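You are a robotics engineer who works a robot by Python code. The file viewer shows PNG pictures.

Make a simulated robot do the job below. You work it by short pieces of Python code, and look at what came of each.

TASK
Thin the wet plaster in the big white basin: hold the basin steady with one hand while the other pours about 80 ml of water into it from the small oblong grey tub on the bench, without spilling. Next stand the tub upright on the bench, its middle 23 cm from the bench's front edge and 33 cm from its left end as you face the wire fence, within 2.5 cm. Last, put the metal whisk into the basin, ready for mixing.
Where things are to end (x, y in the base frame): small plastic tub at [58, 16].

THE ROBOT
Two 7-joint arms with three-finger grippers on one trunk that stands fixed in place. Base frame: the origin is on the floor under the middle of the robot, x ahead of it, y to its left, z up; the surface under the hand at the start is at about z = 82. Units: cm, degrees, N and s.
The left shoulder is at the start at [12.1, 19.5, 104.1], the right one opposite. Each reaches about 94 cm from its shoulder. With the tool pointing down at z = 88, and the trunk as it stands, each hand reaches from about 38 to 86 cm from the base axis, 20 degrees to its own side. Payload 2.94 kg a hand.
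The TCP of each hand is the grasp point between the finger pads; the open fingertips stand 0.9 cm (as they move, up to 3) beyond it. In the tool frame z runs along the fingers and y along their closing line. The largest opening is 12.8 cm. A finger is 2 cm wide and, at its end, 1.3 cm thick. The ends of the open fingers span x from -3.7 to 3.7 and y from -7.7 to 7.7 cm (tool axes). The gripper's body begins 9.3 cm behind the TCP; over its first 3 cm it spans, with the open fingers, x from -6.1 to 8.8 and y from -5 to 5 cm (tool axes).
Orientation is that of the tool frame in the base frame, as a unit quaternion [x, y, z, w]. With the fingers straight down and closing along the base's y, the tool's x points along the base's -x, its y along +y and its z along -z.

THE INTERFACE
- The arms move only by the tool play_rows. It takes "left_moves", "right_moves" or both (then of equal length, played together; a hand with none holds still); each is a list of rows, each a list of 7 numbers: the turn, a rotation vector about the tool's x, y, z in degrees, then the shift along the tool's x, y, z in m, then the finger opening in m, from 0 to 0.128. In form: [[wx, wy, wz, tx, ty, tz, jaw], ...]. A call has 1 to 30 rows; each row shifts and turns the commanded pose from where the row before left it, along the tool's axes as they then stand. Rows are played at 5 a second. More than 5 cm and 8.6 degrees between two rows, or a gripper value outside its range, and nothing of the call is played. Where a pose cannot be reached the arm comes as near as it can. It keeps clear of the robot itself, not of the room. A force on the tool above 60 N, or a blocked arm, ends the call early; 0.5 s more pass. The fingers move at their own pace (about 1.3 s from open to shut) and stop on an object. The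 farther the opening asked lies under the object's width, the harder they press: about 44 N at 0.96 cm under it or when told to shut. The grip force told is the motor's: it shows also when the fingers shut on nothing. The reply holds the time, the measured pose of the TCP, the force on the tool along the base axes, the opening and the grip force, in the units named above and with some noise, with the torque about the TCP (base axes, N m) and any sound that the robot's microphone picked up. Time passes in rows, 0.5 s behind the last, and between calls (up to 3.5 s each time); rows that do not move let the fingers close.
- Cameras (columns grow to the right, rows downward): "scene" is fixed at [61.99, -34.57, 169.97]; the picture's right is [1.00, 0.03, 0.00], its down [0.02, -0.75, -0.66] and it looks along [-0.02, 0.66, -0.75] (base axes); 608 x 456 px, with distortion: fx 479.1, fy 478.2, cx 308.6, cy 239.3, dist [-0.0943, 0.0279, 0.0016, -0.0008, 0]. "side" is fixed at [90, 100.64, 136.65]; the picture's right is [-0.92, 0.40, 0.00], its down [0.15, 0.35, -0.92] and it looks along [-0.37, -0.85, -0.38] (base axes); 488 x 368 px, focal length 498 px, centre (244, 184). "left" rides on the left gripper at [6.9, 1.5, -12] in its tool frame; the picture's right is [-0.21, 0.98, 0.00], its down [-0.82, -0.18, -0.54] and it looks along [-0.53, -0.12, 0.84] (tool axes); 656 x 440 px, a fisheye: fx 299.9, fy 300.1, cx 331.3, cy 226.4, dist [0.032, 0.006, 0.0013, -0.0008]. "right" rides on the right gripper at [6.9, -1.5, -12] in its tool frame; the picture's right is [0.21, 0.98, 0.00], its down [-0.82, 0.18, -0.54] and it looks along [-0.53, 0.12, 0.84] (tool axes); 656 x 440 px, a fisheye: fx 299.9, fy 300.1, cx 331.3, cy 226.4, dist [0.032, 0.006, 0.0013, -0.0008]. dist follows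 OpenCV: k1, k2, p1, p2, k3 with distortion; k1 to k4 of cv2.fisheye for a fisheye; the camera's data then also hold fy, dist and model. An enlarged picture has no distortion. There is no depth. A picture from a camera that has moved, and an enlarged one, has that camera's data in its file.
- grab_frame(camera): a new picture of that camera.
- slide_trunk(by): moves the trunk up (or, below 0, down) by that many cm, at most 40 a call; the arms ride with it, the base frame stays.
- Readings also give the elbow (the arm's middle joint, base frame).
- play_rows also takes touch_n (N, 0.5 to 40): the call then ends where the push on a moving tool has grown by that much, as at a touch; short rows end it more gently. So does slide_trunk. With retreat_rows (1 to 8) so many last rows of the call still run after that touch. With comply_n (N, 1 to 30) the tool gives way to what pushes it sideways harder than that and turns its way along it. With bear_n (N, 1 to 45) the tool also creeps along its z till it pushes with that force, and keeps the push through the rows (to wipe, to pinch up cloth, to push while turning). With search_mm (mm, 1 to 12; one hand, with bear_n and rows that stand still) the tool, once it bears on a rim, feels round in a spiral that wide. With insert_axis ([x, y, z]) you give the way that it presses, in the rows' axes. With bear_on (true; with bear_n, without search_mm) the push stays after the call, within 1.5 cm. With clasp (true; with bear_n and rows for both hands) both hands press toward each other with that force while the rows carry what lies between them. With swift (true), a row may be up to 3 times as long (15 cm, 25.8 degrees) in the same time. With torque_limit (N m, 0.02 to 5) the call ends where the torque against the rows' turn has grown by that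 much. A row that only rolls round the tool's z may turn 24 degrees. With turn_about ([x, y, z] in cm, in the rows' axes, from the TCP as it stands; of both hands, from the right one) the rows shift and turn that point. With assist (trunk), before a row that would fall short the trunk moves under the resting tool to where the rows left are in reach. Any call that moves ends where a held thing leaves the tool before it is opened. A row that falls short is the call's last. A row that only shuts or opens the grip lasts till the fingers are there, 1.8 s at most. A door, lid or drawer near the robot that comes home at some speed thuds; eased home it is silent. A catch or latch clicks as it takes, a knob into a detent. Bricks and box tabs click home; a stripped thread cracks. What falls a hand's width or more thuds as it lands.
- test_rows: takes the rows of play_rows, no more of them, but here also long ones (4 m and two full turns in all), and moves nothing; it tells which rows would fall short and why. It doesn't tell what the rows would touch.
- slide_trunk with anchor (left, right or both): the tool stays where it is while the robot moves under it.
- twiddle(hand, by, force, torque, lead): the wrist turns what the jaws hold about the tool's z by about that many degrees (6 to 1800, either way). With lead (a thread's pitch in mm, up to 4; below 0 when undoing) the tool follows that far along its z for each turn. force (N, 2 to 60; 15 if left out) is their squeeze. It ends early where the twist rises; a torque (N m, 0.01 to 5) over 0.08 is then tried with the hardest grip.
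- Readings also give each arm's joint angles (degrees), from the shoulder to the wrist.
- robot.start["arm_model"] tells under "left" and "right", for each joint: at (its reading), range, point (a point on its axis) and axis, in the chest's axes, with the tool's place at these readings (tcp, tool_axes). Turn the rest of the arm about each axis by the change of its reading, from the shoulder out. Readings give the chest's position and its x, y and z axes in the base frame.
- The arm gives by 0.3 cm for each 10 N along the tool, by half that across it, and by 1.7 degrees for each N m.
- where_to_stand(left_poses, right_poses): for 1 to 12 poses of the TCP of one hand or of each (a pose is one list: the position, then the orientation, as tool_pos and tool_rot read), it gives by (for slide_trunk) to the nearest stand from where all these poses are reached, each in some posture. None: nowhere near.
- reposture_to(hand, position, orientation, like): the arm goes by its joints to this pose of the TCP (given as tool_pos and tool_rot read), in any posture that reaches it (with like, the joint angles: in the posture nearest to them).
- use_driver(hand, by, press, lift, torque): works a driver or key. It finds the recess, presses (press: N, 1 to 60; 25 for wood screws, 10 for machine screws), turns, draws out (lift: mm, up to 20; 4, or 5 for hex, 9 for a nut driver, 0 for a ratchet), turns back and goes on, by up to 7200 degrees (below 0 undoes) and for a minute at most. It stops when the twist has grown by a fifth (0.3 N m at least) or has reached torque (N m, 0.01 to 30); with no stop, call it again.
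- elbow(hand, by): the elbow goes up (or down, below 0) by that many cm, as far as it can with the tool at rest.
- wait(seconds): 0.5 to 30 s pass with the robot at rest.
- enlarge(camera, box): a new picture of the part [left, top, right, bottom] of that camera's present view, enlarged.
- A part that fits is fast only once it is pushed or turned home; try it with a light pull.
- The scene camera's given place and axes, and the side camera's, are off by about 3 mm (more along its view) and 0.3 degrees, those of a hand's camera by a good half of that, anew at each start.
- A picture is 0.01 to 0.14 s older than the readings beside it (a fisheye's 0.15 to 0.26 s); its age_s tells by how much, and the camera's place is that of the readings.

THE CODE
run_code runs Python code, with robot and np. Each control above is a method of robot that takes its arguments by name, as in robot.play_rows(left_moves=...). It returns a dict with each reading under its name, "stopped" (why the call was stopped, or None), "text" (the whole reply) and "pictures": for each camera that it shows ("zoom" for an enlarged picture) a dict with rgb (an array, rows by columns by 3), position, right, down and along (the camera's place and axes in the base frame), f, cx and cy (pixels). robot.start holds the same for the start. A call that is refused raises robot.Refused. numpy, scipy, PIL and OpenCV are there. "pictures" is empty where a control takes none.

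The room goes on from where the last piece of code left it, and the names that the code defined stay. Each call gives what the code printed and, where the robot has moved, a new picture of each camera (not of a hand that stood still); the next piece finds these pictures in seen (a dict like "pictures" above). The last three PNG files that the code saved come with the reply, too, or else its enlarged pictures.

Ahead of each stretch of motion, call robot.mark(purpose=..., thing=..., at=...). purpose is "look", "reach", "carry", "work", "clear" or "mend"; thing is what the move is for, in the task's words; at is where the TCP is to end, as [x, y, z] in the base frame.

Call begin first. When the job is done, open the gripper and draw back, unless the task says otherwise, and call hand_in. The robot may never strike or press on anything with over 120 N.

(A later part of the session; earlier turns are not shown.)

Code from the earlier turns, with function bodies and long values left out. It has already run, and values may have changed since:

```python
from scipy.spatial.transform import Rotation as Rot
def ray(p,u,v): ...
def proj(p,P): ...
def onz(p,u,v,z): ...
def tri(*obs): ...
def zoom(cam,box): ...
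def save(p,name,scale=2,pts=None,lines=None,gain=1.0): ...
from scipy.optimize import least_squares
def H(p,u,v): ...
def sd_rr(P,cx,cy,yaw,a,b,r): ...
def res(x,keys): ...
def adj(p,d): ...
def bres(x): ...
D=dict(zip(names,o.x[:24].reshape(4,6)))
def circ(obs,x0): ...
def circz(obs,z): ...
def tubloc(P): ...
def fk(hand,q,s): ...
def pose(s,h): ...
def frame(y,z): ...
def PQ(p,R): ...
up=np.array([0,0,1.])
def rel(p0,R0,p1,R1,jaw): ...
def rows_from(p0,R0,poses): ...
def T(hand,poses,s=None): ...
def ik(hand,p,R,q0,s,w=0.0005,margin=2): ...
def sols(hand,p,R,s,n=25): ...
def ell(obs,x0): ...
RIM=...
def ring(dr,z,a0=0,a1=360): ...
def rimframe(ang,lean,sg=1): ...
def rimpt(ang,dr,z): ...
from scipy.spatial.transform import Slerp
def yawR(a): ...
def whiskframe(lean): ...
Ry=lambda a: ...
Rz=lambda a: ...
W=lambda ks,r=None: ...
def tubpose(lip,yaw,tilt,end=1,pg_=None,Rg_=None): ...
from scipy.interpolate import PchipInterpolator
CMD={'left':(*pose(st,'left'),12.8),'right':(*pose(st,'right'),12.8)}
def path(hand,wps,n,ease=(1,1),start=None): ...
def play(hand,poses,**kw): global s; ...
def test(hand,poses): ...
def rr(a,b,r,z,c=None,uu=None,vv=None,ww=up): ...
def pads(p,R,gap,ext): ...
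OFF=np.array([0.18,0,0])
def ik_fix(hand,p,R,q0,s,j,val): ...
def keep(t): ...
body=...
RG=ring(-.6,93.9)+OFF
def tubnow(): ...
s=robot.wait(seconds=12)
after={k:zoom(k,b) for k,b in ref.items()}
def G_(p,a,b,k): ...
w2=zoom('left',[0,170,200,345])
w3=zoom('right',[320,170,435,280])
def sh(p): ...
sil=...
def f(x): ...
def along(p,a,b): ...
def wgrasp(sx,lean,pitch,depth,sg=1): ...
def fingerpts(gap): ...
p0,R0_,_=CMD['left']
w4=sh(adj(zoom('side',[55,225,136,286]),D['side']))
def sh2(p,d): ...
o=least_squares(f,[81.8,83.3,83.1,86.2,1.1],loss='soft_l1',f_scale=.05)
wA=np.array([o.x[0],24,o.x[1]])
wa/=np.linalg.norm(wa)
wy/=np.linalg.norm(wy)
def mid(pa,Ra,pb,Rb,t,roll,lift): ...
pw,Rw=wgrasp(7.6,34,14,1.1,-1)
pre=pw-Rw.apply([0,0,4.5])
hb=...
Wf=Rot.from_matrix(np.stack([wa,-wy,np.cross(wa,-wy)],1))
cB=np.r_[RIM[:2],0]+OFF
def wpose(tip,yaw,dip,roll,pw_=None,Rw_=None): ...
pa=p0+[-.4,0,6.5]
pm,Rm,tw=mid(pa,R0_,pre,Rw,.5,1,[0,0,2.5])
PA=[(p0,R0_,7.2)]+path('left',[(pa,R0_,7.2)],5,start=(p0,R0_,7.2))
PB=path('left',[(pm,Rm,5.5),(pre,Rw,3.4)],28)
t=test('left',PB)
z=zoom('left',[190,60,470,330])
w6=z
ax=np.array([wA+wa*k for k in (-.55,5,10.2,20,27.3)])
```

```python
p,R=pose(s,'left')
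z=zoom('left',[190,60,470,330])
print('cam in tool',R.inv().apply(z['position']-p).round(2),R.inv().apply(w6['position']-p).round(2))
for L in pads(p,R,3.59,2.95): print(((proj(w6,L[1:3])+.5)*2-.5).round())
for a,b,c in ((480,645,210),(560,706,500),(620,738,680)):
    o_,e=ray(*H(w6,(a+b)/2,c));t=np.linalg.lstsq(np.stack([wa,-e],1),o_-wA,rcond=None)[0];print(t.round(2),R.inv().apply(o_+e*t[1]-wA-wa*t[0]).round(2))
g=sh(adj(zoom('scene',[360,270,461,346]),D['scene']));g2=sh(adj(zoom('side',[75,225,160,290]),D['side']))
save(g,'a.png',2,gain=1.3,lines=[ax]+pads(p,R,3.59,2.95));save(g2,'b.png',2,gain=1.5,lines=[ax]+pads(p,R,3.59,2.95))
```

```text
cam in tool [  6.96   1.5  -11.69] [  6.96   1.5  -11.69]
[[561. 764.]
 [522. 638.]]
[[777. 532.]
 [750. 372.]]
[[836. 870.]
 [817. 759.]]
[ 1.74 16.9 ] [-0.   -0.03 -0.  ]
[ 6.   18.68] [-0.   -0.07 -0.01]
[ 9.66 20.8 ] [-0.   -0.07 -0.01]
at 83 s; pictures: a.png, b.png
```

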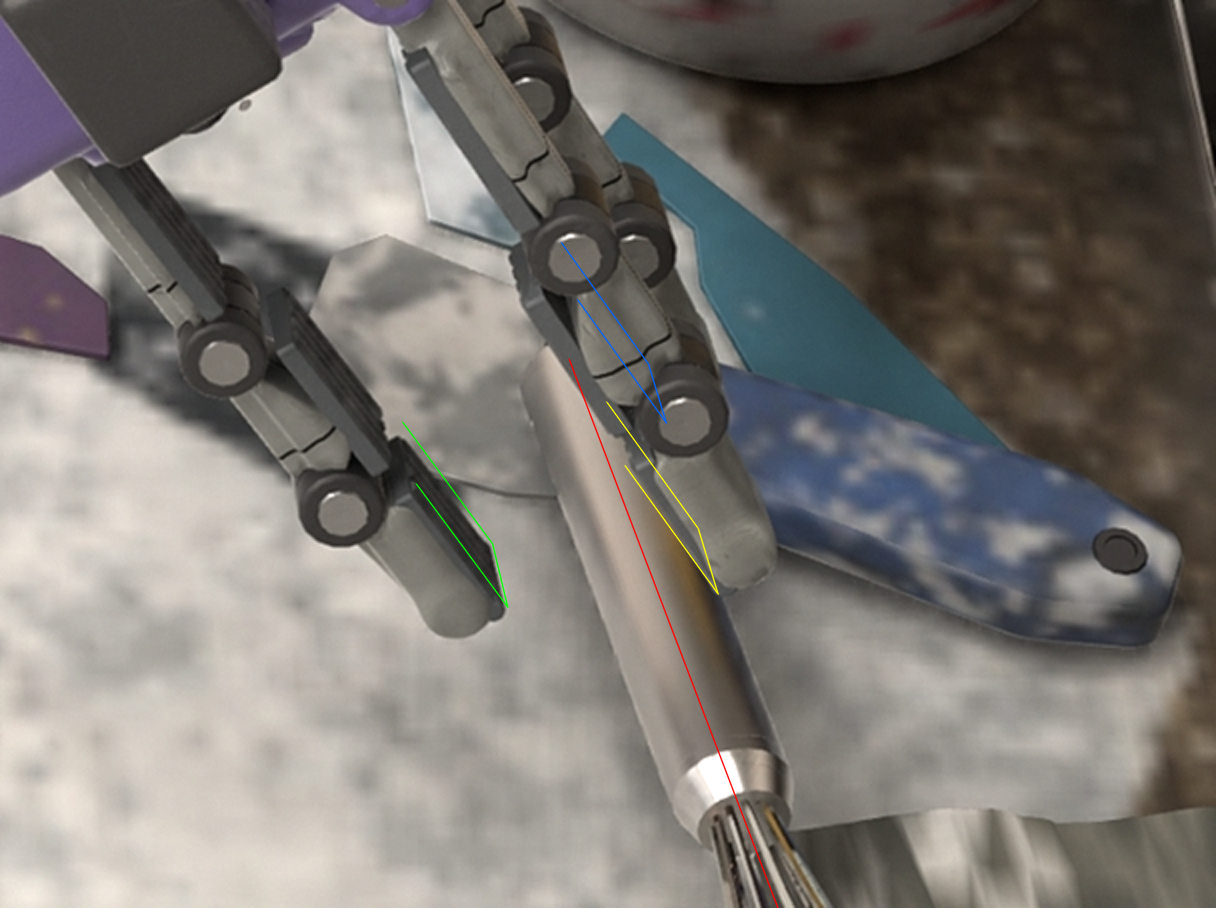

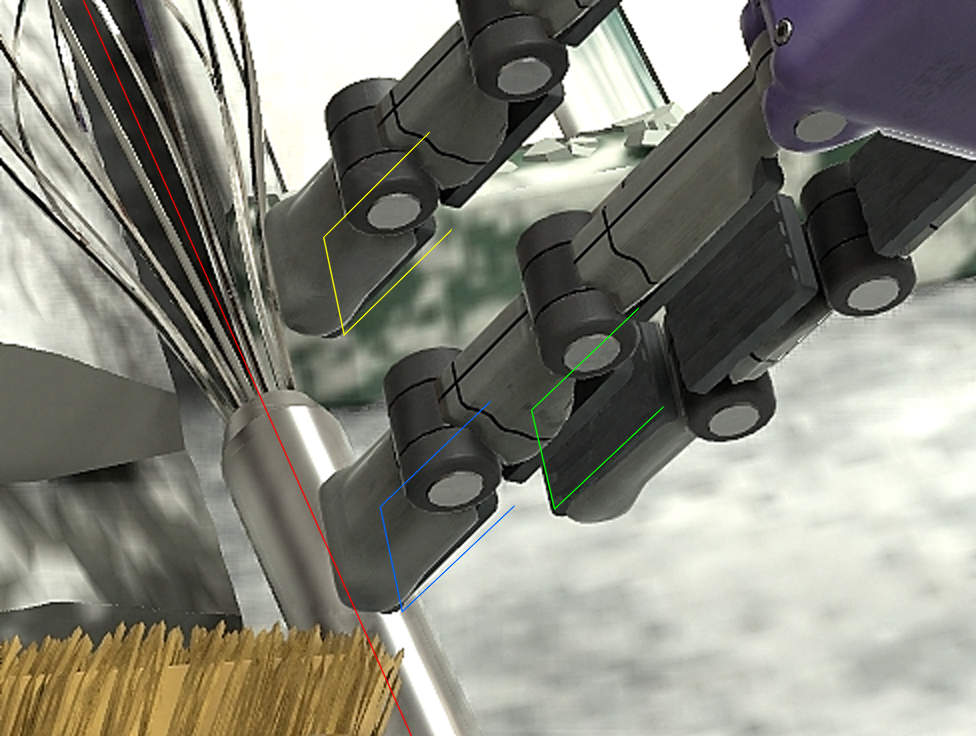

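```python
pw2=pw+Rw.apply([0,0,.1])-wa*.15-np.array([0,0,.1])
P=path('left',[(pw2,Rw,2.9)],8)
t=test('left',P);print(t);assert 'every' in t[0]
robot.mark(purpose='reach',thing='metal whisk',at=pw2.round(1).tolist())
play('left',P,touch_n=5)
p,R=pose(s,'left');print('handle in tool',R.inv().apply(np.array([wA+wa*k for k in (4,7.5,10.2)])-p).round(2))
g=sh(adj(zoom('scene',[370,285,471,361]),D['scene']));g2=sh(adj(zoom('side',[65,235,150,300]),D['side']))
save(g,'a.png',2,gain=1.3);save(g2,'b.png',2,gain=1.5);save(zoom('left',[220,60,440,290]),'c.png',1.5,gain=1.5)
```

```text
('every row is in reach', np.float64(0.0), np.float64(0.74))
clock: 85.3
left_tool_pos: [81.72, 17.44, 85.98]
left_tool_rot: [0.616, 0.694, 0.065, 0.366]
left_contact_force: [-0.2, 0.2, 0.3]
left_ft_torque: [0.01, 0.0, -0.02]
left_finger_gap: 3.0
left_gripper_force: 0.1
left_joint angles: [-48.2, 146.4, 73.1, 75.6, 109.9, -28.1, -52.9]
left_elbow: [38.51, 40.21, 112.61]
right_tool_pos: [52.12, -11.91, 113.05]
right_tool_rot: [0.14, 0.959, 0.245, 0.034]
right_contact_force: [-0.6, 0.3, 0.5]
right_ft_torque: [-0.01, -0.03, -0.01]
right_finger_gap: 8.85
right_gripper_force: 0.2
right_joint angles: [160.6, 91.2, -88.3, 110.2, -49.4, 80.4, -106.6]
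right_elbow: [29.31, -47.59, 122.32]
left joints allow a turn about the tool's z of: [120.0, -220.0]
trunk travel left (down, up): [-25.5, 29.2]
chest position: [8.15, -0.01, 105.48]
chest axes: [[0.801, 0.0, -0.5986], [0.0, 1.0, 0.0], [0.5986, 0.0001, 0.801]]
stops so far: 2
err [ 0.02 -0.03 -0.18] [ 0.07  0.1  -0.2 ]
handle in tool [[ 3.26  0.13  0.74]
 [-0.14  0.14  1.59]
 [-2.76  0.15  2.24]]
at 85 s; pictures: scene, left, side, a.png, b.png, c.png
```

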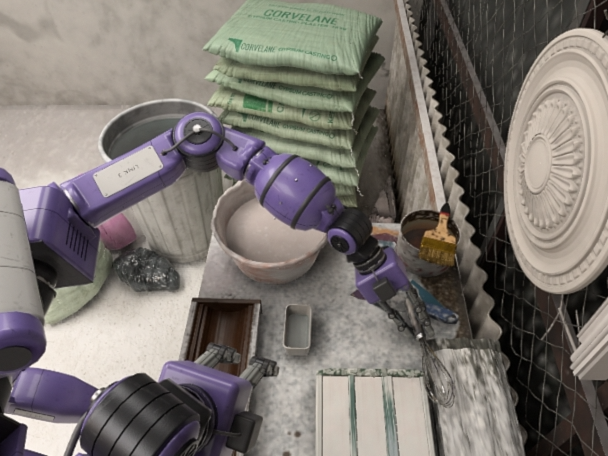

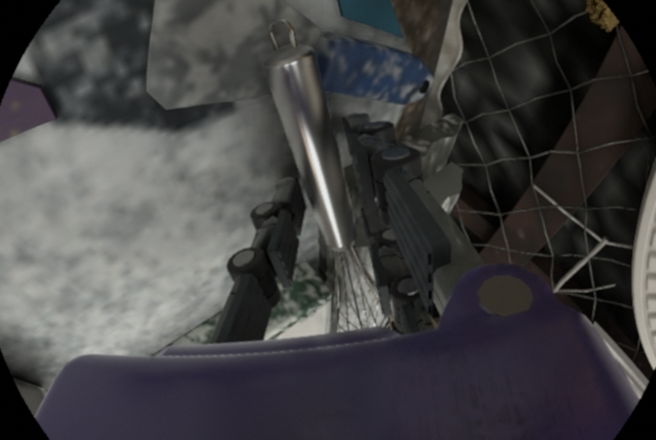

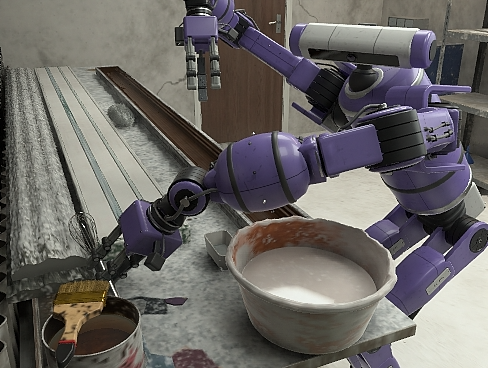

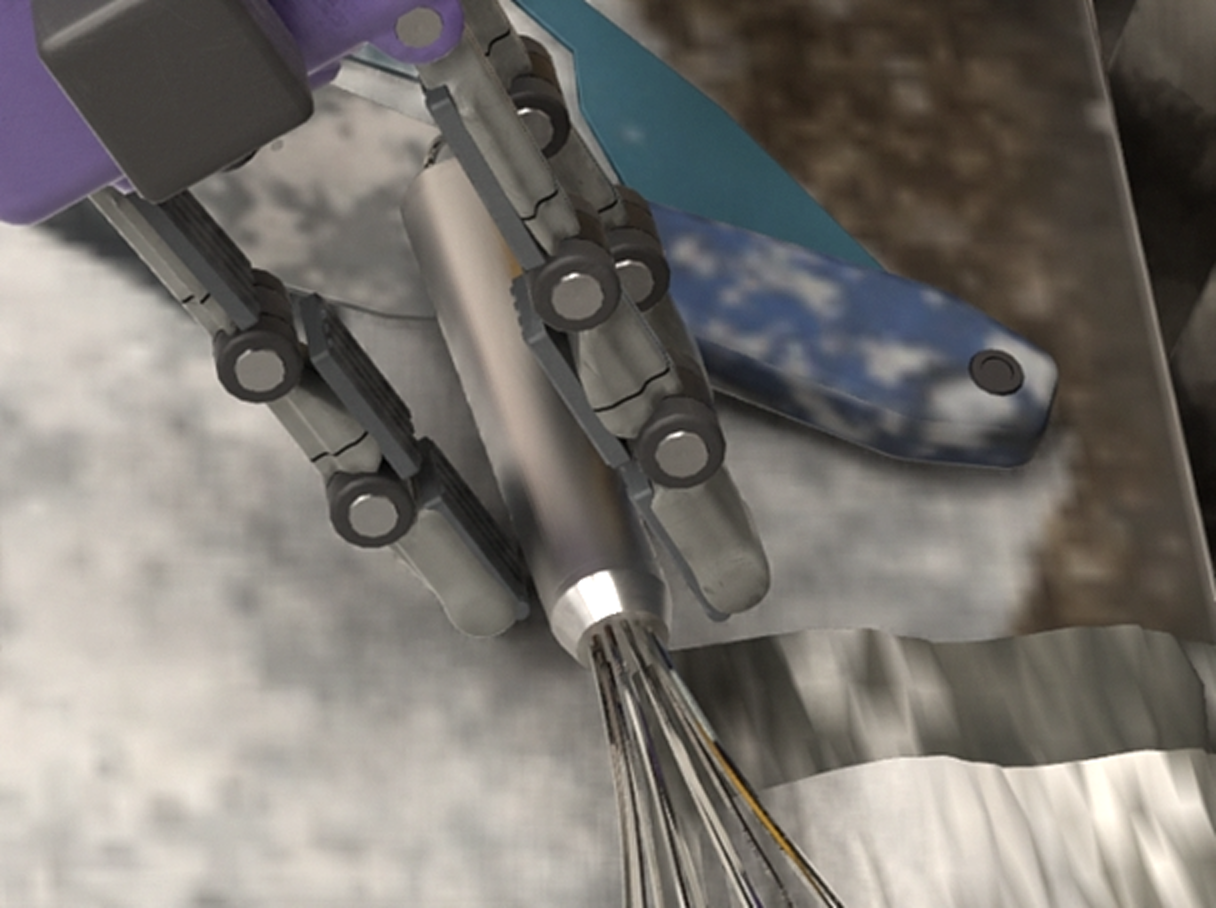

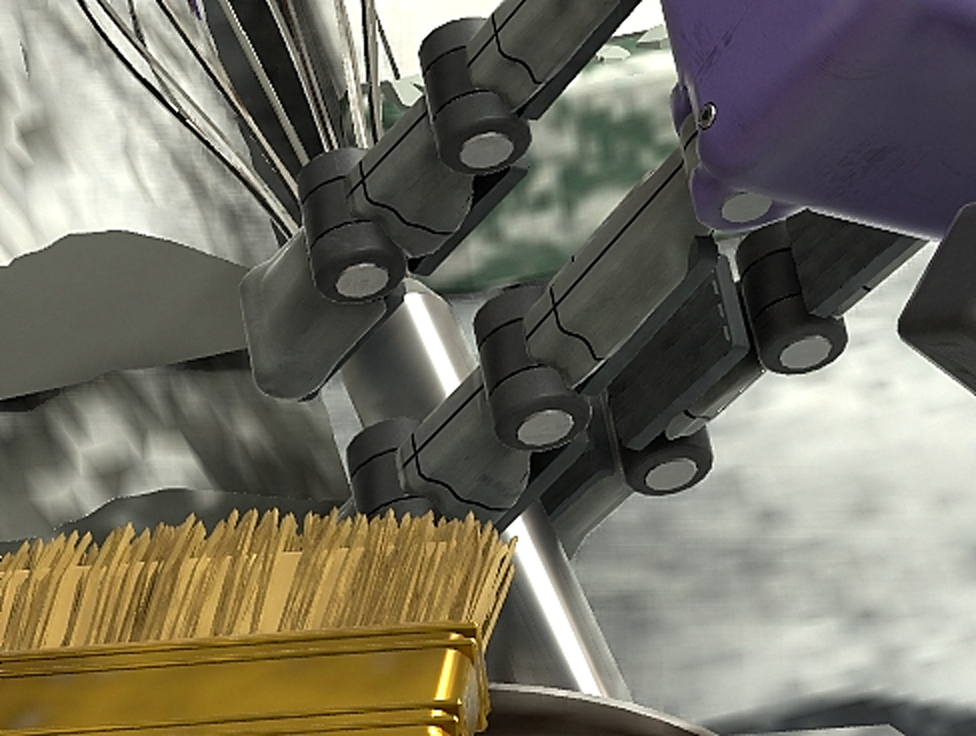

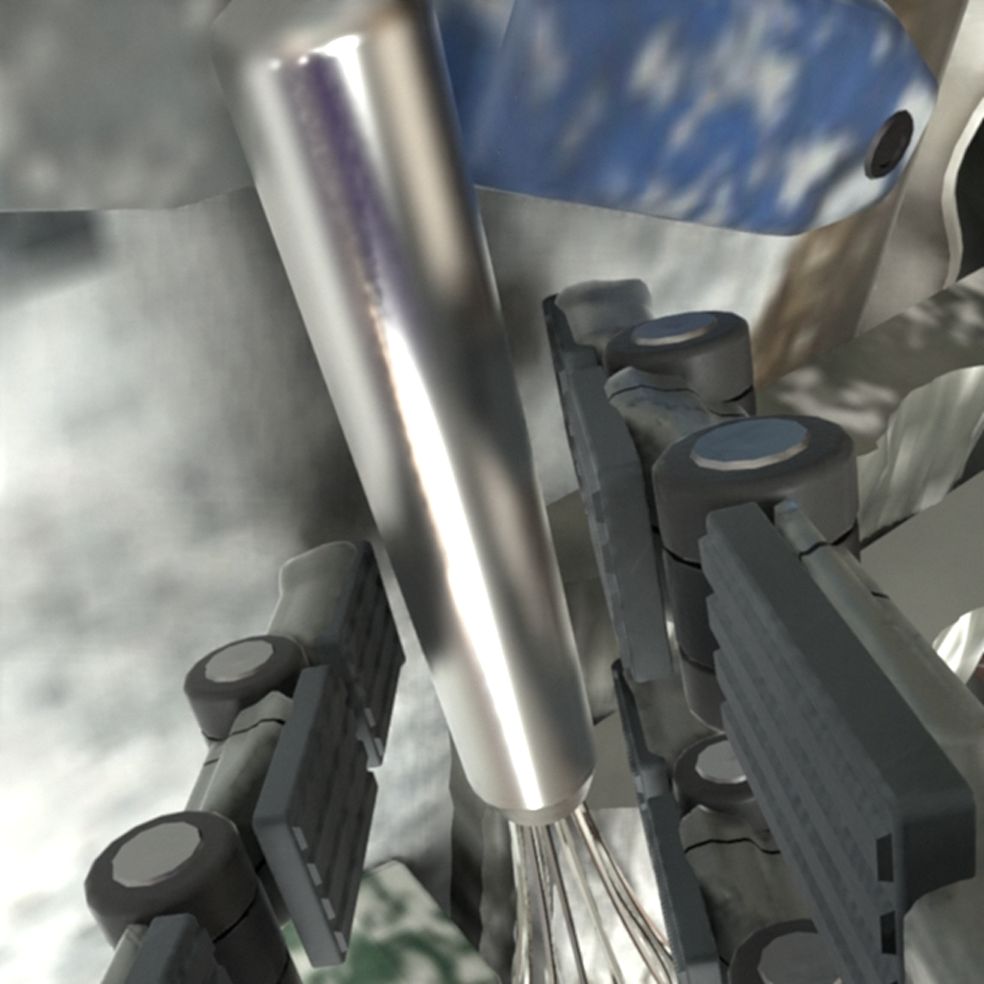

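```python
p,R,_=CMD['left']
play('left',[(p,R,1.45),(p,R,1.45)])
pwm,Rwm=pose(s,'left')
save(zoom('left',[220,30,440,320]),'c.png',1.5,gain=1.5,lines=[ax])
g=sh(adj(zoom('scene',[350,285,520,412]),D['scene']));save(g,'a.png',1.5,gain=1.3,lines=[ax])
```

```text
clock: 86.2
left_tool_pos: [81.74, 17.44, 86.01]
left_tool_rot: [0.615, 0.695, 0.067, 0.367]
left_contact_force: [0.6, -0.6, 0.6]
left_mean force: [0.29, 0.17, 0.71]
left_ft_torque: [-0.09, -0.03, 0.03]
left_finger_gap: 1.91
left_gripper_force: 17.8
left_joint angles: [-48.2, 146.4, 73.1, 75.6, 109.9, -28.1, -52.8]
left_elbow: [38.51, 40.21, 112.61]
right_tool_pos: [52.11, -11.92, 113.04]
right_tool_rot: [0.14, 0.959, 0.245, 0.034]
right_contact_force: [0.4, -0.4, 0.2]
right_mean force: [0.03, -0.1, -0.06]
right_ft_torque: [-0.02, 0.01, -0.01]
right_finger_gap: 8.85
right_gripper_force: 0.1
right_joint angles: [160.6, 91.2, -88.3, 110.2, -49.4, 80.4, -106.6]
right_elbow: [29.23, -47.35, 121.84]
left joints allow a turn about the tool's z of: [120.0, -220.0]
trunk travel left (down, up): [-25.5, 29.2]
chest position: [8.15, -0.02, 105.48]
chest axes: [[0.801, 0.0, -0.5986], [0.0, 1.0, 0.0], [0.5986, 0.0, 0.801]]
stops so far: 2
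err [ 0.04 -0.03 -0.15] [ 0.1  -0.09  0.03]
at 86 s; pictures: scene, left, side, c.png, a.png
```

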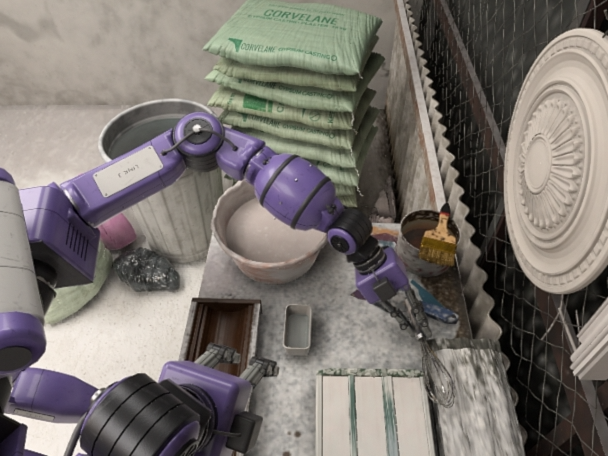

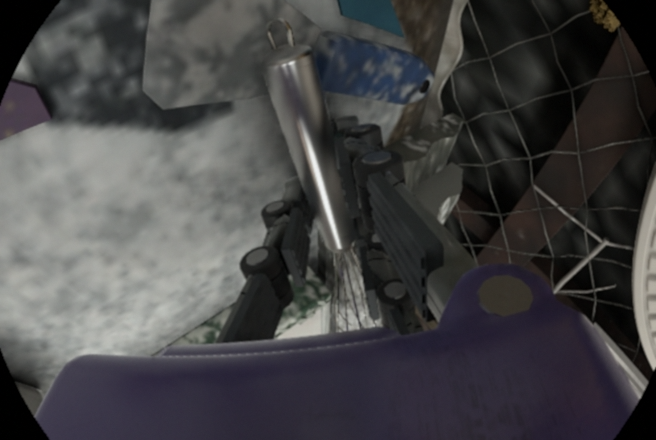

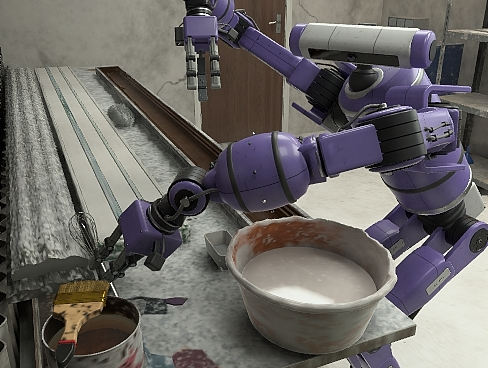

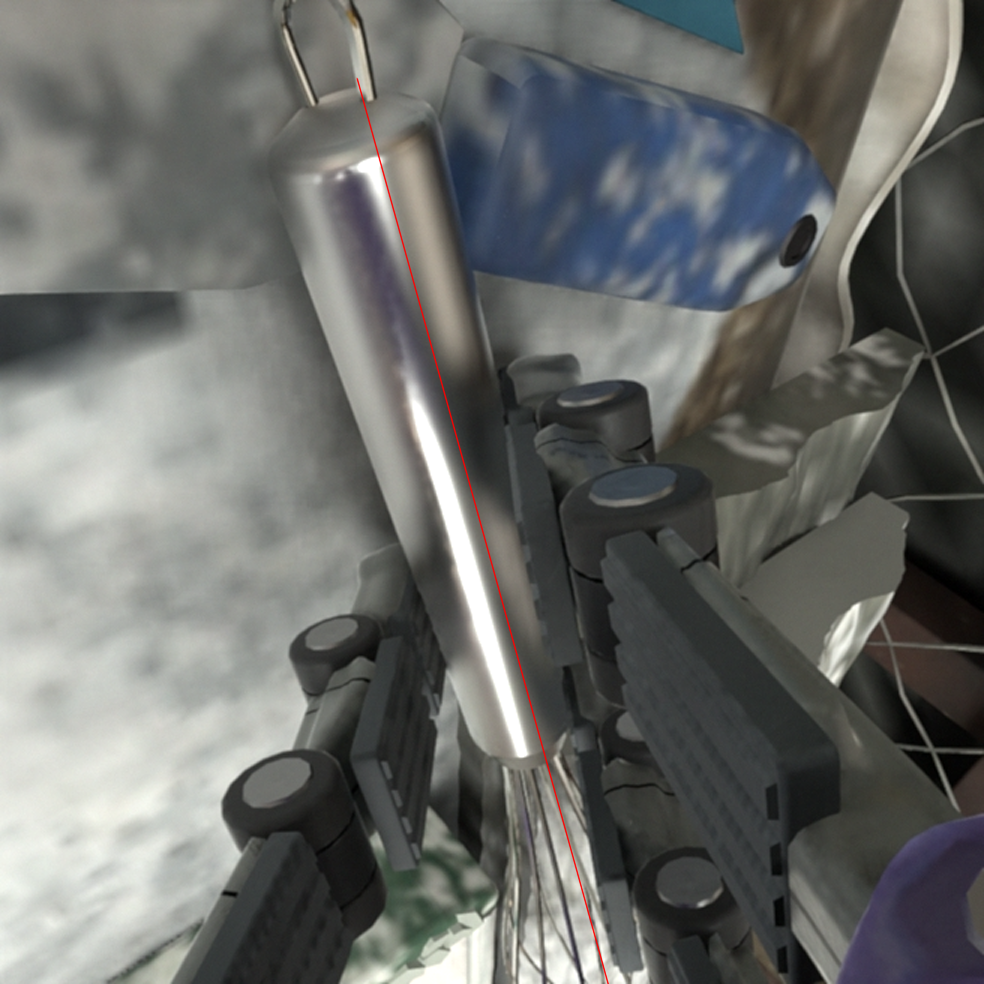

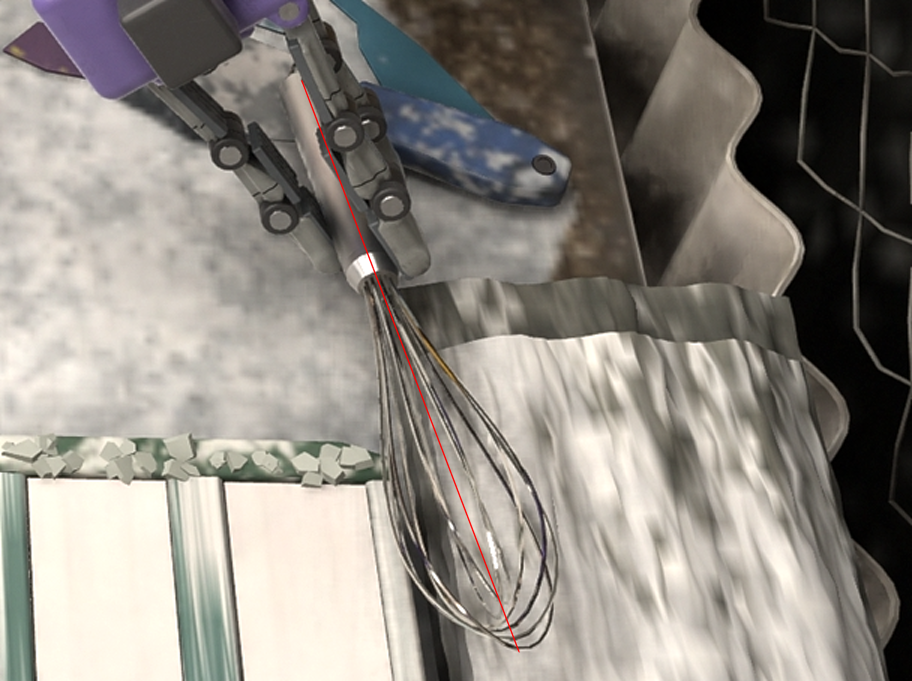

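```python
obs=[(sh(adj(after['side'],D['side'])),2,[(35,533),(100,465),(200,418),(320,380),(505,355),(690,365),(900,422)]),(after['right'],1.5,[(40,100),(150,150),(230,225),(280,320),(303,430),(298,540),(260,700),(203,825),(135,940)])]
def ff(x):
    r=[]
    for p,k,l in obs:
        for a,b in l:
            d=onz(*G_(p,a,b,k),x[0])[:2]-cB[:2];th=np.arctan2(d[1],d[0]);r.append(np.linalg.norm(d)-x[1]*(1-.042*np.cos(2*th)))
    return r
o=least_squares(ff,[83,9.5]);print('floor',o.x.round(2),np.round(o.fun,2))
prof=PchipInterpolator([-.55,0,10.2,11,16,19.2,22.4,24.5,26.3,27.3],[.9,1.03,1.03,.75,1.37,2.2,2.6,2.2,1.1,0.05])
SS=np.linspace(-.55,27.3,57);WP=np.array([[k,prof(k)*np.cos(a),prof(k)*np.sin(a)] for k in SS for a in np.arange(0,6.28,.524)])
WT=Rwm.inv().apply(wA+Wf.apply(WP)-pwm)
inner=lambda z:np.interp(z,[82.6,84,88.8,93.75],[9.3,10.1,11.6,12.9])
def wallgap(B):
    B=B[B[:,2]<93.75];d=B[:,:2]-cB[:2];th=np.arctan2(d[:,1],d[:,0])
    return (inner(B[:,2])-.48*np.cos(2*th)-np.linalg.norm(d,axis=1)).min().round(2) if len(B) else None
RG=ring(-.6,93.8,0,360)+OFF;RG=np.array([rimpt(a,-.6,93.8) for a in np.arange(0,360,1)])+OFF
rimgap=lambda B:(np.linalg.norm(B[:,None]-RG[None],axis=2).min()-.6).round(2)
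def fp(gap): return np.array([[x+dx,sy*(gap/2+dy),z] for x,sy in((0,-1),(2.7,1),(-2.7,1)) for dx in(-1,0,1) for dy,z in ((0,3.05),(.6,3.05),(1.3,2.8),(0,2),(1.3,2),(0,1),(1.3,1),(1.9,0),(2.0,-3))])
WY=-10;h=Rz(WY).apply([1,0,0])
for r0 in (8,8.7,9.3):
  for dip in (28,29,30,31,32):
    p,R=wpose(cB+h*r0+[0,0,84],WY,dip,0,pwm,Rwm);B=p+R.apply(WT);dz=82.6-B[:,2].min();p=p+[0,0,dz];B=p+R.apply(WT)
    F=p+R.apply(np.r_[fp(1.9),fp(3.2)])
    print(r0,dip,'tipz',round(84+dz,1),p.round(1),'whisk rim/wall',rimgap(B),wallgap(B[WP[:,0]>15]),'fingers',rimgap(F),wallgap(F),F[:,2].min().round(1))
```

```text
floor [85.37  9.84] [-0.38 -0.21 -0.32 -0.26 -0.06  0.11  0.12  0.21  0.08  0.06  0.08  0.15
  0.13  0.14  0.05  0.11]
8 28 tipz 83.3 [42.6 39.5 93.9] whisk rim/wall -0.46 1.23 fingers -0.46 -1.0 89.8
8 29 tipz 83.2 [42.7 39.5 94.1] whisk rim/wall -0.41 1.2 fingers -0.33 -0.75 90.1
8 30 tipz 83.2 [42.9 39.4 94.4] whisk rim/wall -0.23 1.18 fingers -0.27 -0.49 90.4
8 31 tipz 83.1 [43.1 39.4 94.6] whisk rim/wall 0.11 1.15 fingers -0.2 0.5 90.6
8 32 tipz 83.1 [43.3 39.4 94.9] whisk rim/wall 0.47 1.12 fingers 0.08 0.72 90.9
8.7 28 tipz 83.3 [43.3 39.4 93.9] whisk rim/wall -0.4 0.53 fingers 0.2 -0.31 89.8
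8.7 29 tipz 83.2 [43.4 39.4 94.1] whisk rim/wall -0.26 0.5 fingers 0.3 -0.05 90.1
8.7 30 tipz 83.2 [43.6 39.3 94.4] whisk rim/wall 0.09 0.48 fingers 0.37 0.21 90.4
8.7 31 tipz 83.1 [43.8 39.3 94.6] whisk rim/wall 0.47 0.45 fingers 0.5 1.19 90.6
8.7 32 tipz 83.1 [44.  39.2 94.9] whisk rim/wall 0.84 0.42 fingers 0.73 1.41 90.9
9.3 28 tipz 83.3 [43.8 39.3 93.9] whisk rim/wall -0.36 -0.07 fingers 0.78 0.29 89.8
9.3 29 tipz 83.2 [44.  39.2 94.1] whisk rim/wall -0.0 -0.1 fingers 0.87 0.54 90.1
9.3 30 tipz 83.2 [44.2 39.2 94.4] whisk rim/wall 0.38 -0.12 fingers 0.95 0.8 90.4
9.3 31 tipz 83.1 [44.4 39.2 94.6] whisk rim/wall 0.77 -0.15 fingers 1.1 1.78 90.6
9.3 32 tipz 83.1 [44.6 39.1 94.9] whisk rim/wall 1.16 -0.18 fingers 1.31 2.0 90.9
at 86 s; pictures: none, as the robot has not moved
```

```python
p1,R1,_=CMD['left'];J=1.45
ph,Rh=wpose(cB+h*10.5+[0,-2,98.5],WY-8,18,0,pwm,Rwm)
pe,Re=wpose(cB+h*8.6+[0,0,89.5],WY,30.5,0,pwm,Rwm)
Rm_=Slerp([0,1],Rot.concatenate([R1,Rh]))(.4)
PC=path('left',[(p1+[-1.5,.8,6],R1,J),([67,27,102],Rm_,J),(ph,Rh,J),(pe,Re,J)],30)
print(ph.round(1),pe.round(1),test('left',PC))
for p,R,j in PC:
    B=p+R.apply(np.r_[WT,hb,fp(1.9)]);tin=np.hypot(np.maximum(np.linalg.norm(B[:,:2]-[87.1,38.3],axis=1)-8,0),np.maximum(B[:,2]-93,0)).min()
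    print(p.round(1),rimgap(B),tin.round(1),B[:,0].max().round(1))
```

```text
[ 44.   39.9 105.9] [ 43.6  39.3 100.8] ('left hand would fall short: row 23, 24, 25, 26, 27 (row 23: joint 6 at its end (1 is at the shoulder); short by 1.3 cm and 4.0 degrees; another posture of the arm reaches the last pose; with assist the robot looks for a place from which the rows are in reach)', np.float64(4.99), np.float64(3.16))
[81.7 17.5 86.4] 5.18 4.3 87.1
[81.5 17.5 87.2] 5.04 4.3 86.9
[81.3 17.7 88.4] 5.0 4.6 86.7
[81.  17.8 90. ] 5.26 5.3 86.4
[80.4 18.1 91.6] 5.87 6.1 85.8
[79.7 18.6 93.2] 6.3 6.1 85.1
[78.5 19.3 94.7] 6.56 6.1 84.4
[77.  20.3 96.3] 6.53 6.4 83.6
[75.3 21.5 97.7] 6.48 7.5 82.9
[73.4 22.8 99.1] 7.28 8.9 82.1
[ 71.4  24.2 100.2] 5.78 10.1 81.3
[ 69.3  25.5 101.1] 4.8 11.6 80.4
[ 67.4  26.8 101.9] 4.98 13.3 79.4
[ 65.4  28.  102.5] 5.38 15.0 78.2
[ 63.   29.4 103. ] 4.96 15.7 76.7
[ 60.5  30.9 103.5] 5.8 15.3 75.0
[ 57.8  32.4 104. ] 7.01 15.2 73.1
[ 55.1  34.  104.5] 6.27 15.3 71.1
[ 52.5  35.5 104.9] 5.34 15.7 69.2
[ 50.   36.9 105.2] 4.61 16.3 67.3
[ 47.8  38.  105.5] 4.41 16.9 65.6
[ 46.1  39.  105.7] 4.51 17.4 64.1
[ 44.8  39.6 105.8] 4.69 17.8 63.1
[ 44.1  39.9 105.9] 4.62 17.9 62.4
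[ 43.9  39.9 105.6] 3.98 17.8 62.1
[ 43.7  39.8 104.3] 2.84 17.7 61.7
[ 43.7  39.6 102.9] 3.14 18.0 61.2
[ 43.6  39.5 101.7] 4.07 18.3 60.8
[ 43.6  39.4 101.1] 4.32 18.6 60.5
[ 43.6  39.3 100.8] 4.14 18.7 60.4
at 86 s; pictures: scene, side
```

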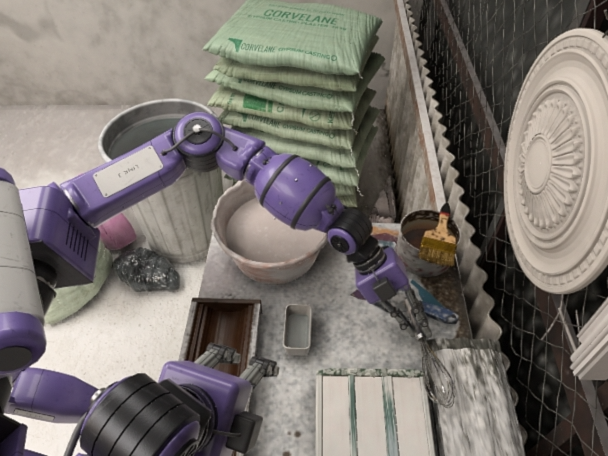

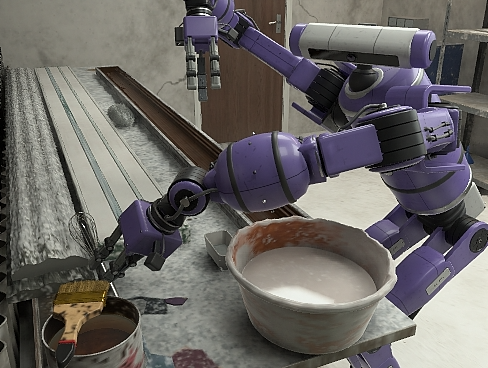

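```python
def plan(WY,roll,dz=0):
    h=Rz(WY).apply([1,0,0])
    ph,Rh=wpose(cB+h*10.5+[0,-1.5,98+dz],WY-8,11,-roll,pwm,Rwm)
    pe,Re=wpose(cB+h*8.8+[0,0,88.5+dz],WY,29.5,-roll,pwm,Rwm)
    Rm_=Slerp([0,1],Rot.concatenate([R1,Rh]))(.4)
    return path('left',[(p1+[-1.5,.8,6],R1,J),([67,27,101],Rm_,J),(ph,Rh,J),(pe,Re,J)],30),h
for WY in (-10,-25,-35):
    for roll in (0,12):
        PC,h=plan(WY,roll);pf,Rf=wpose(cB+h*8.8+[0,0,83.2],WY,30.3,-roll,pwm,Rwm)
        B=pf+Rf.apply(WT);F=pf+Rf.apply(np.r_[fp(1.9),fp(3.2)])
        print(WY,roll,test('left',PC)[0][:90],'| margin',test('left',plan(WY,roll,2.5)[0])[0][:90],'| clear',min(rimgap(p+R.apply(np.r_[WT,fp(1.9)])) for p,R,j in PC),'| end',rimgap(B),wallgap(B[WP[:,0]>15]),rimgap(F),wallgap(F),(pf-Rf.apply([0,0,23.8])).round())
```

```text
-10 0 left hand would fall short: row 26, 27, 28, 29 (row 26: joint 1, 6 at its end (1 is at the | margin left hand would fall short: row 26, 27, 28, 29 (row 26: joint 1, 6 at its end (1 is at the | clear 2.38 | end 0.27 0.39 0.49 0.39 [ 46.  26. 114.]
-10 12 left hand would fall short: row 27, 28, 29 (row 27: joint 1, 6 at its end (1 is at the sho | margin left hand would fall short: row 26, 27, 28, 29 (row 26: joint 1, 6 at its end (1 is at the | clear 2.39 | end 0.28 0.39 0.41 0.15 [ 48.  30. 116.]
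-25 0 left hand would fall short: row 28 (row 28: joint 6 at its end (1 is at the shoulder); sho | margin left hand would fall short: row 28, 29 (row 28: joint 1, 6 at its end (1 is at the shoulde | clear 2.39 | end 0.34 0.53 0.7 0.6 [ 43.  28. 114.]
-25 12 left hand would fall short: row 28 (row 28: joint 6 at its end (1 is at the shoulder); sho | margin left hand would fall short: row 28, 29 (row 28: joint 1, 6 at its end (1 is at the shoulde | clear 2.39 | end 0.36 0.53 0.63 0.34 [ 46.  31. 116.]
-35 0 every row is in reach | margin every row is in reach | clear 2.55 | end 0.43 0.67 0.87 0.76 [ 41.  29. 114.]
-35 12 every row is in reach | margin every row is in reach | clear 2.56 | end 0.44 0.67 0.78 0.5 [ 45.  32. 116.]
at 86 s; pictures: scene, side
```

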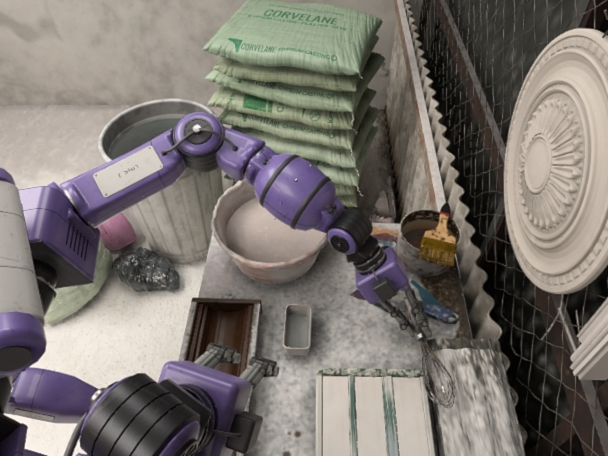

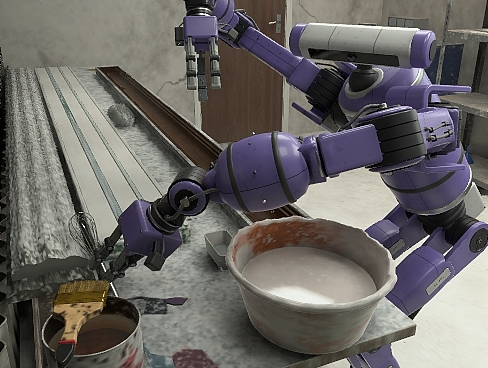

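```python
def armgap(q):
    pts=fk('left',q,s)[2];e,w=pts[3],pts[5];t=np.linspace(0,1,12)[:,None]
    A=np.r_[e+(w-e)*t,pts[1]+(e-pts[1])*t];return (rimgap(A)-7.5).round(1),e.round()
for WY,roll in ((-35,0),(-35,12),(-42,12)):
    PC,h=plan(WY,roll);pf,Rf=wpose(cB+h*8.8+[0,0,83.2],WY,30,-roll,pwm,Rwm)
    q=np.array(s['left_joint angles']);print(WY,roll)
    for i,(p,R,j) in enumerate(PC+[(pf,Rf,J)]):
        q,e=ik('left',p,R,q,s,margin=.3)
        if i%5==0:print('  ',i,q.round(),round(e,2),armgap(q))
    for v1 in (-65,-50,-30):
        q2,e=ik_fix('left',pf,Rf,q,s,0,v1);print('   fix',q2.round(),round(e,2),armgap(q2))
```

```text
-35 0
   0 [-48. 146.  73.  76. 110. -28. -53.] 0.0 (np.float64(3.2), array([ 38.,  40., 113.]))
   5 [-41. 141.  74.  81. 109. -35. -50.] 0.0 (np.float64(8.9), array([ 36.,  42., 116.]))
   10 [-25. 128.  71.  99.  93. -53. -28.] 0.0 (np.float64(16.6), array([ 29.,  47., 119.]))
   15 [-17. 112.  73. 116.  86. -74. -18.] 0.0 (np.float64(17.4), array([ 21.,  53., 116.]))
   20 [-15.  94.  82. 127.  84. -94. -19.] 0.0 (np.float64(18.7), array([ 12.,  56., 110.]))
   25 [ -18.   98.   83.  130.   81. -109.  -11.] 0.0 (np.float64(18.3), array([ 14.,  55., 112.]))
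   30 [ -30.  106.   77.  131.   77. -108.   -1.] 0.0 (np.float64(12.0), array([ 18.,  54., 114.]))
   fix [ -65.  106.  110.  132.   76. -106.   -0.] 0.0 (np.float64(12.0), array([ 18.,  54., 116.]))
   fix [ -50.  106.   96.  131.   76. -107.   -0.] 0.0 (np.float64(12.0), array([ 18.,  54., 115.]))
   fix [ -30.  106.   77.  131.   77. -108.   -1.] 0.0 (np.float64(12.0), array([ 18.,  54., 114.]))
-35 12
   0 [-48. 146.  73.  76. 110. -28. -53.] 0.0 (np.float64(3.2), array([ 38.,  40., 113.]))
   5 [-41. 141.  74.  81. 109. -35. -51.] 0.0 (np.float64(8.9), array([ 36.,  42., 116.]))
   10 [-26. 129.  71.  97.  98. -54. -31.] 0.0 (np.float64(16.9), array([ 29.,  47., 119.]))
   15 [-18. 114.  74. 110.  94. -76. -21.] 0.0 (np.float64(17.9), array([ 22.,  52., 116.]))
   20 [-14.  97.  81. 119.  92. -96. -21.] 0.0 (np.float64(19.4), array([ 14.,  56., 111.]))
   25 [ -18.  101.   82.  120.   91. -111.  -12.] 0.0 (np.float64(19.0), array([ 15.,  55., 113.]))
   30 [ -42.  107.   90.  122.   87. -108.   -3.] 0.0 (np.float64(13.8), array([ 18.,  54., 115.]))
   fix [ -65.  107.  111.  122.   86. -107.   -2.] 0.0 (np.float64(14.0), array([ 18.,  54., 115.]))
   fix [ -50.  107.   97.  122.   87. -107.   -3.] 0.0 (np.float64(13.8), array([ 18.,  54., 115.]))
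   fix [ -30.  107.   78.  122.   87. -108.   -3.] 0.0 (np.float64(13.6), array([ 19.,  54., 114.]))
-42 12
   0 [-48. 146.  73.  76. 110. -28. -53.] 0.0 (np.float64(3.2), array([ 38.,  40., 113.]))
   5 [-41. 141.  74.  81. 109. -35. -51.] 0.0 (np.float64(8.8), array([ 36.,  42., 116.]))
   10 [-27. 128.  72.  96.  99. -54. -34.] 0.0 (np.float64(16.8), array([ 29.,  47., 119.]))
   15 [-18. 113.  74. 109.  95. -74. -27.] 0.0 (np.float64(17.8), array([ 21.,  52., 116.]))
   20 [-16.  97.  81. 116.  93. -94. -29.] 0.0 (np.float64(19.4), array([ 13.,  56., 111.]))
   25 [ -19.  100.   83.  119.   90. -109.  -21.] 0.0 (np.float64(19.1), array([ 15.,  55., 112.]))
   30 [ -26.  105.   75.  123.   85. -107.  -11.] 0.0 (np.float64(13.5), array([ 17.,  54., 114.]))
   fix [ -65.  105.  111.  123.   84. -103.  -10.] 0.0 (np.float64(14.0), array([ 17.,  54., 116.]))
   fix [ -50.  105.   97.  123.   84. -104.  -11.] 0.0 (np.float64(13.9), array([ 17.,  54., 115.]))
   fix [ -30.  105.   79.  123.   85. -106.  -11.] 0.0 (np.float64(13.6), array([ 17.,  54., 114.]))
at 86 s; pictures: none, as the robot has not moved
```

```python
WY,ROLL=-38,6;h=Rz(WY).apply([1,0,0])
ph,Rh=wpose(cB+h*10.5+[0,-1.5,98.3],WY-8,10,-ROLL,pwm,Rwm)
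pe,Re=wpose(cB+h*9.3+[0,0,89],WY,22,-ROLL,pwm,Rwm)
Rm_=Slerp([0,1],Rot.concatenate([R1,Rh]))(.4)
PC=path('left',[(p1+[-1.5,.8,6],R1,J),([67,27,101],Rm_,J),(ph,Rh,J),(pe,Re,J)],30)
pf,Rf=wpose(cB+h*9.0+[0,0,83.2],WY,29.7,-ROLL,pwm,Rwm)
t=test('left',PC);cl=min(rimgap(p+R.apply(np.r_[WT,fp(1.9)])) for p,R,j in PC);print(t,cl,(pe+Re.apply(WT))[:,2].min())
assert 'every' in t[0] and cl>1.8
robot.mark(purpose='carry',thing='metal whisk',at=pf.round(1).tolist())
play('left',PC)
def wax():
    p,R=pose(s,'left');return p+R.apply(Rwm.inv().apply(ax-pwm))
g=sh(adj(zoom('scene',[190,160,360,288]),D['scene']));g2=sh(adj(zoom('side',[215,195,425,355]),D['side']))
save(g,'a.png',2,lines=[wax()]);save(g2,'b.png',2,gain=1.2,lines=[wax()])
```

```text
('every row is in reach', np.float64(3.7), np.float64(3.11)) 1.83 88.0087836466142
clock: 92.6
left_tool_pos: [44.36, 43.71, 97.66]
left_tool_rot: [0.387, 0.89, 0.242, 0.011]
left_contact_force: [0.3, -0.2, -1.2]
left_ft_torque: [0.03, -0.02, 0.01]
left_finger_gap: 1.91
left_gripper_force: 17.5
left_joint angles: [-19.2, 99.0, 77.0, 128.8, 83.0, -108.2, -8.1]
left_elbow: [14.34, 55.57, 111.67]
right_tool_pos: [52.13, -11.92, 113.04]
right_tool_rot: [0.14, 0.959, 0.245, 0.034]
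right_contact_force: [-0.6, 0.2, 1.0]
right_ft_torque: [0.01, 0.04, -0.03]
right_finger_gap: 8.85
right_gripper_force: 0.1
right_joint angles: [160.6, 91.2, -88.2, 110.2, -49.4, 80.5, -106.6]
right_elbow: [29.23, -47.35, 121.84]
left joints allow a turn about the tool's z of: [160.0, -180.0]
trunk travel left (down, up): [-25.5, 29.2]
chest position: [8.17, -0.02, 105.43]
chest axes: [[0.8007, 0.0, -0.599], [0.0, 1.0, 0.0], [0.599, 0.0, 0.8007]]
stops so far: 2
err [ 0.03 -0.02 -0.14] [ 0.13 -0.1  -0.11]
at 93 s; pictures: scene, left, side, a.png, b.png
```

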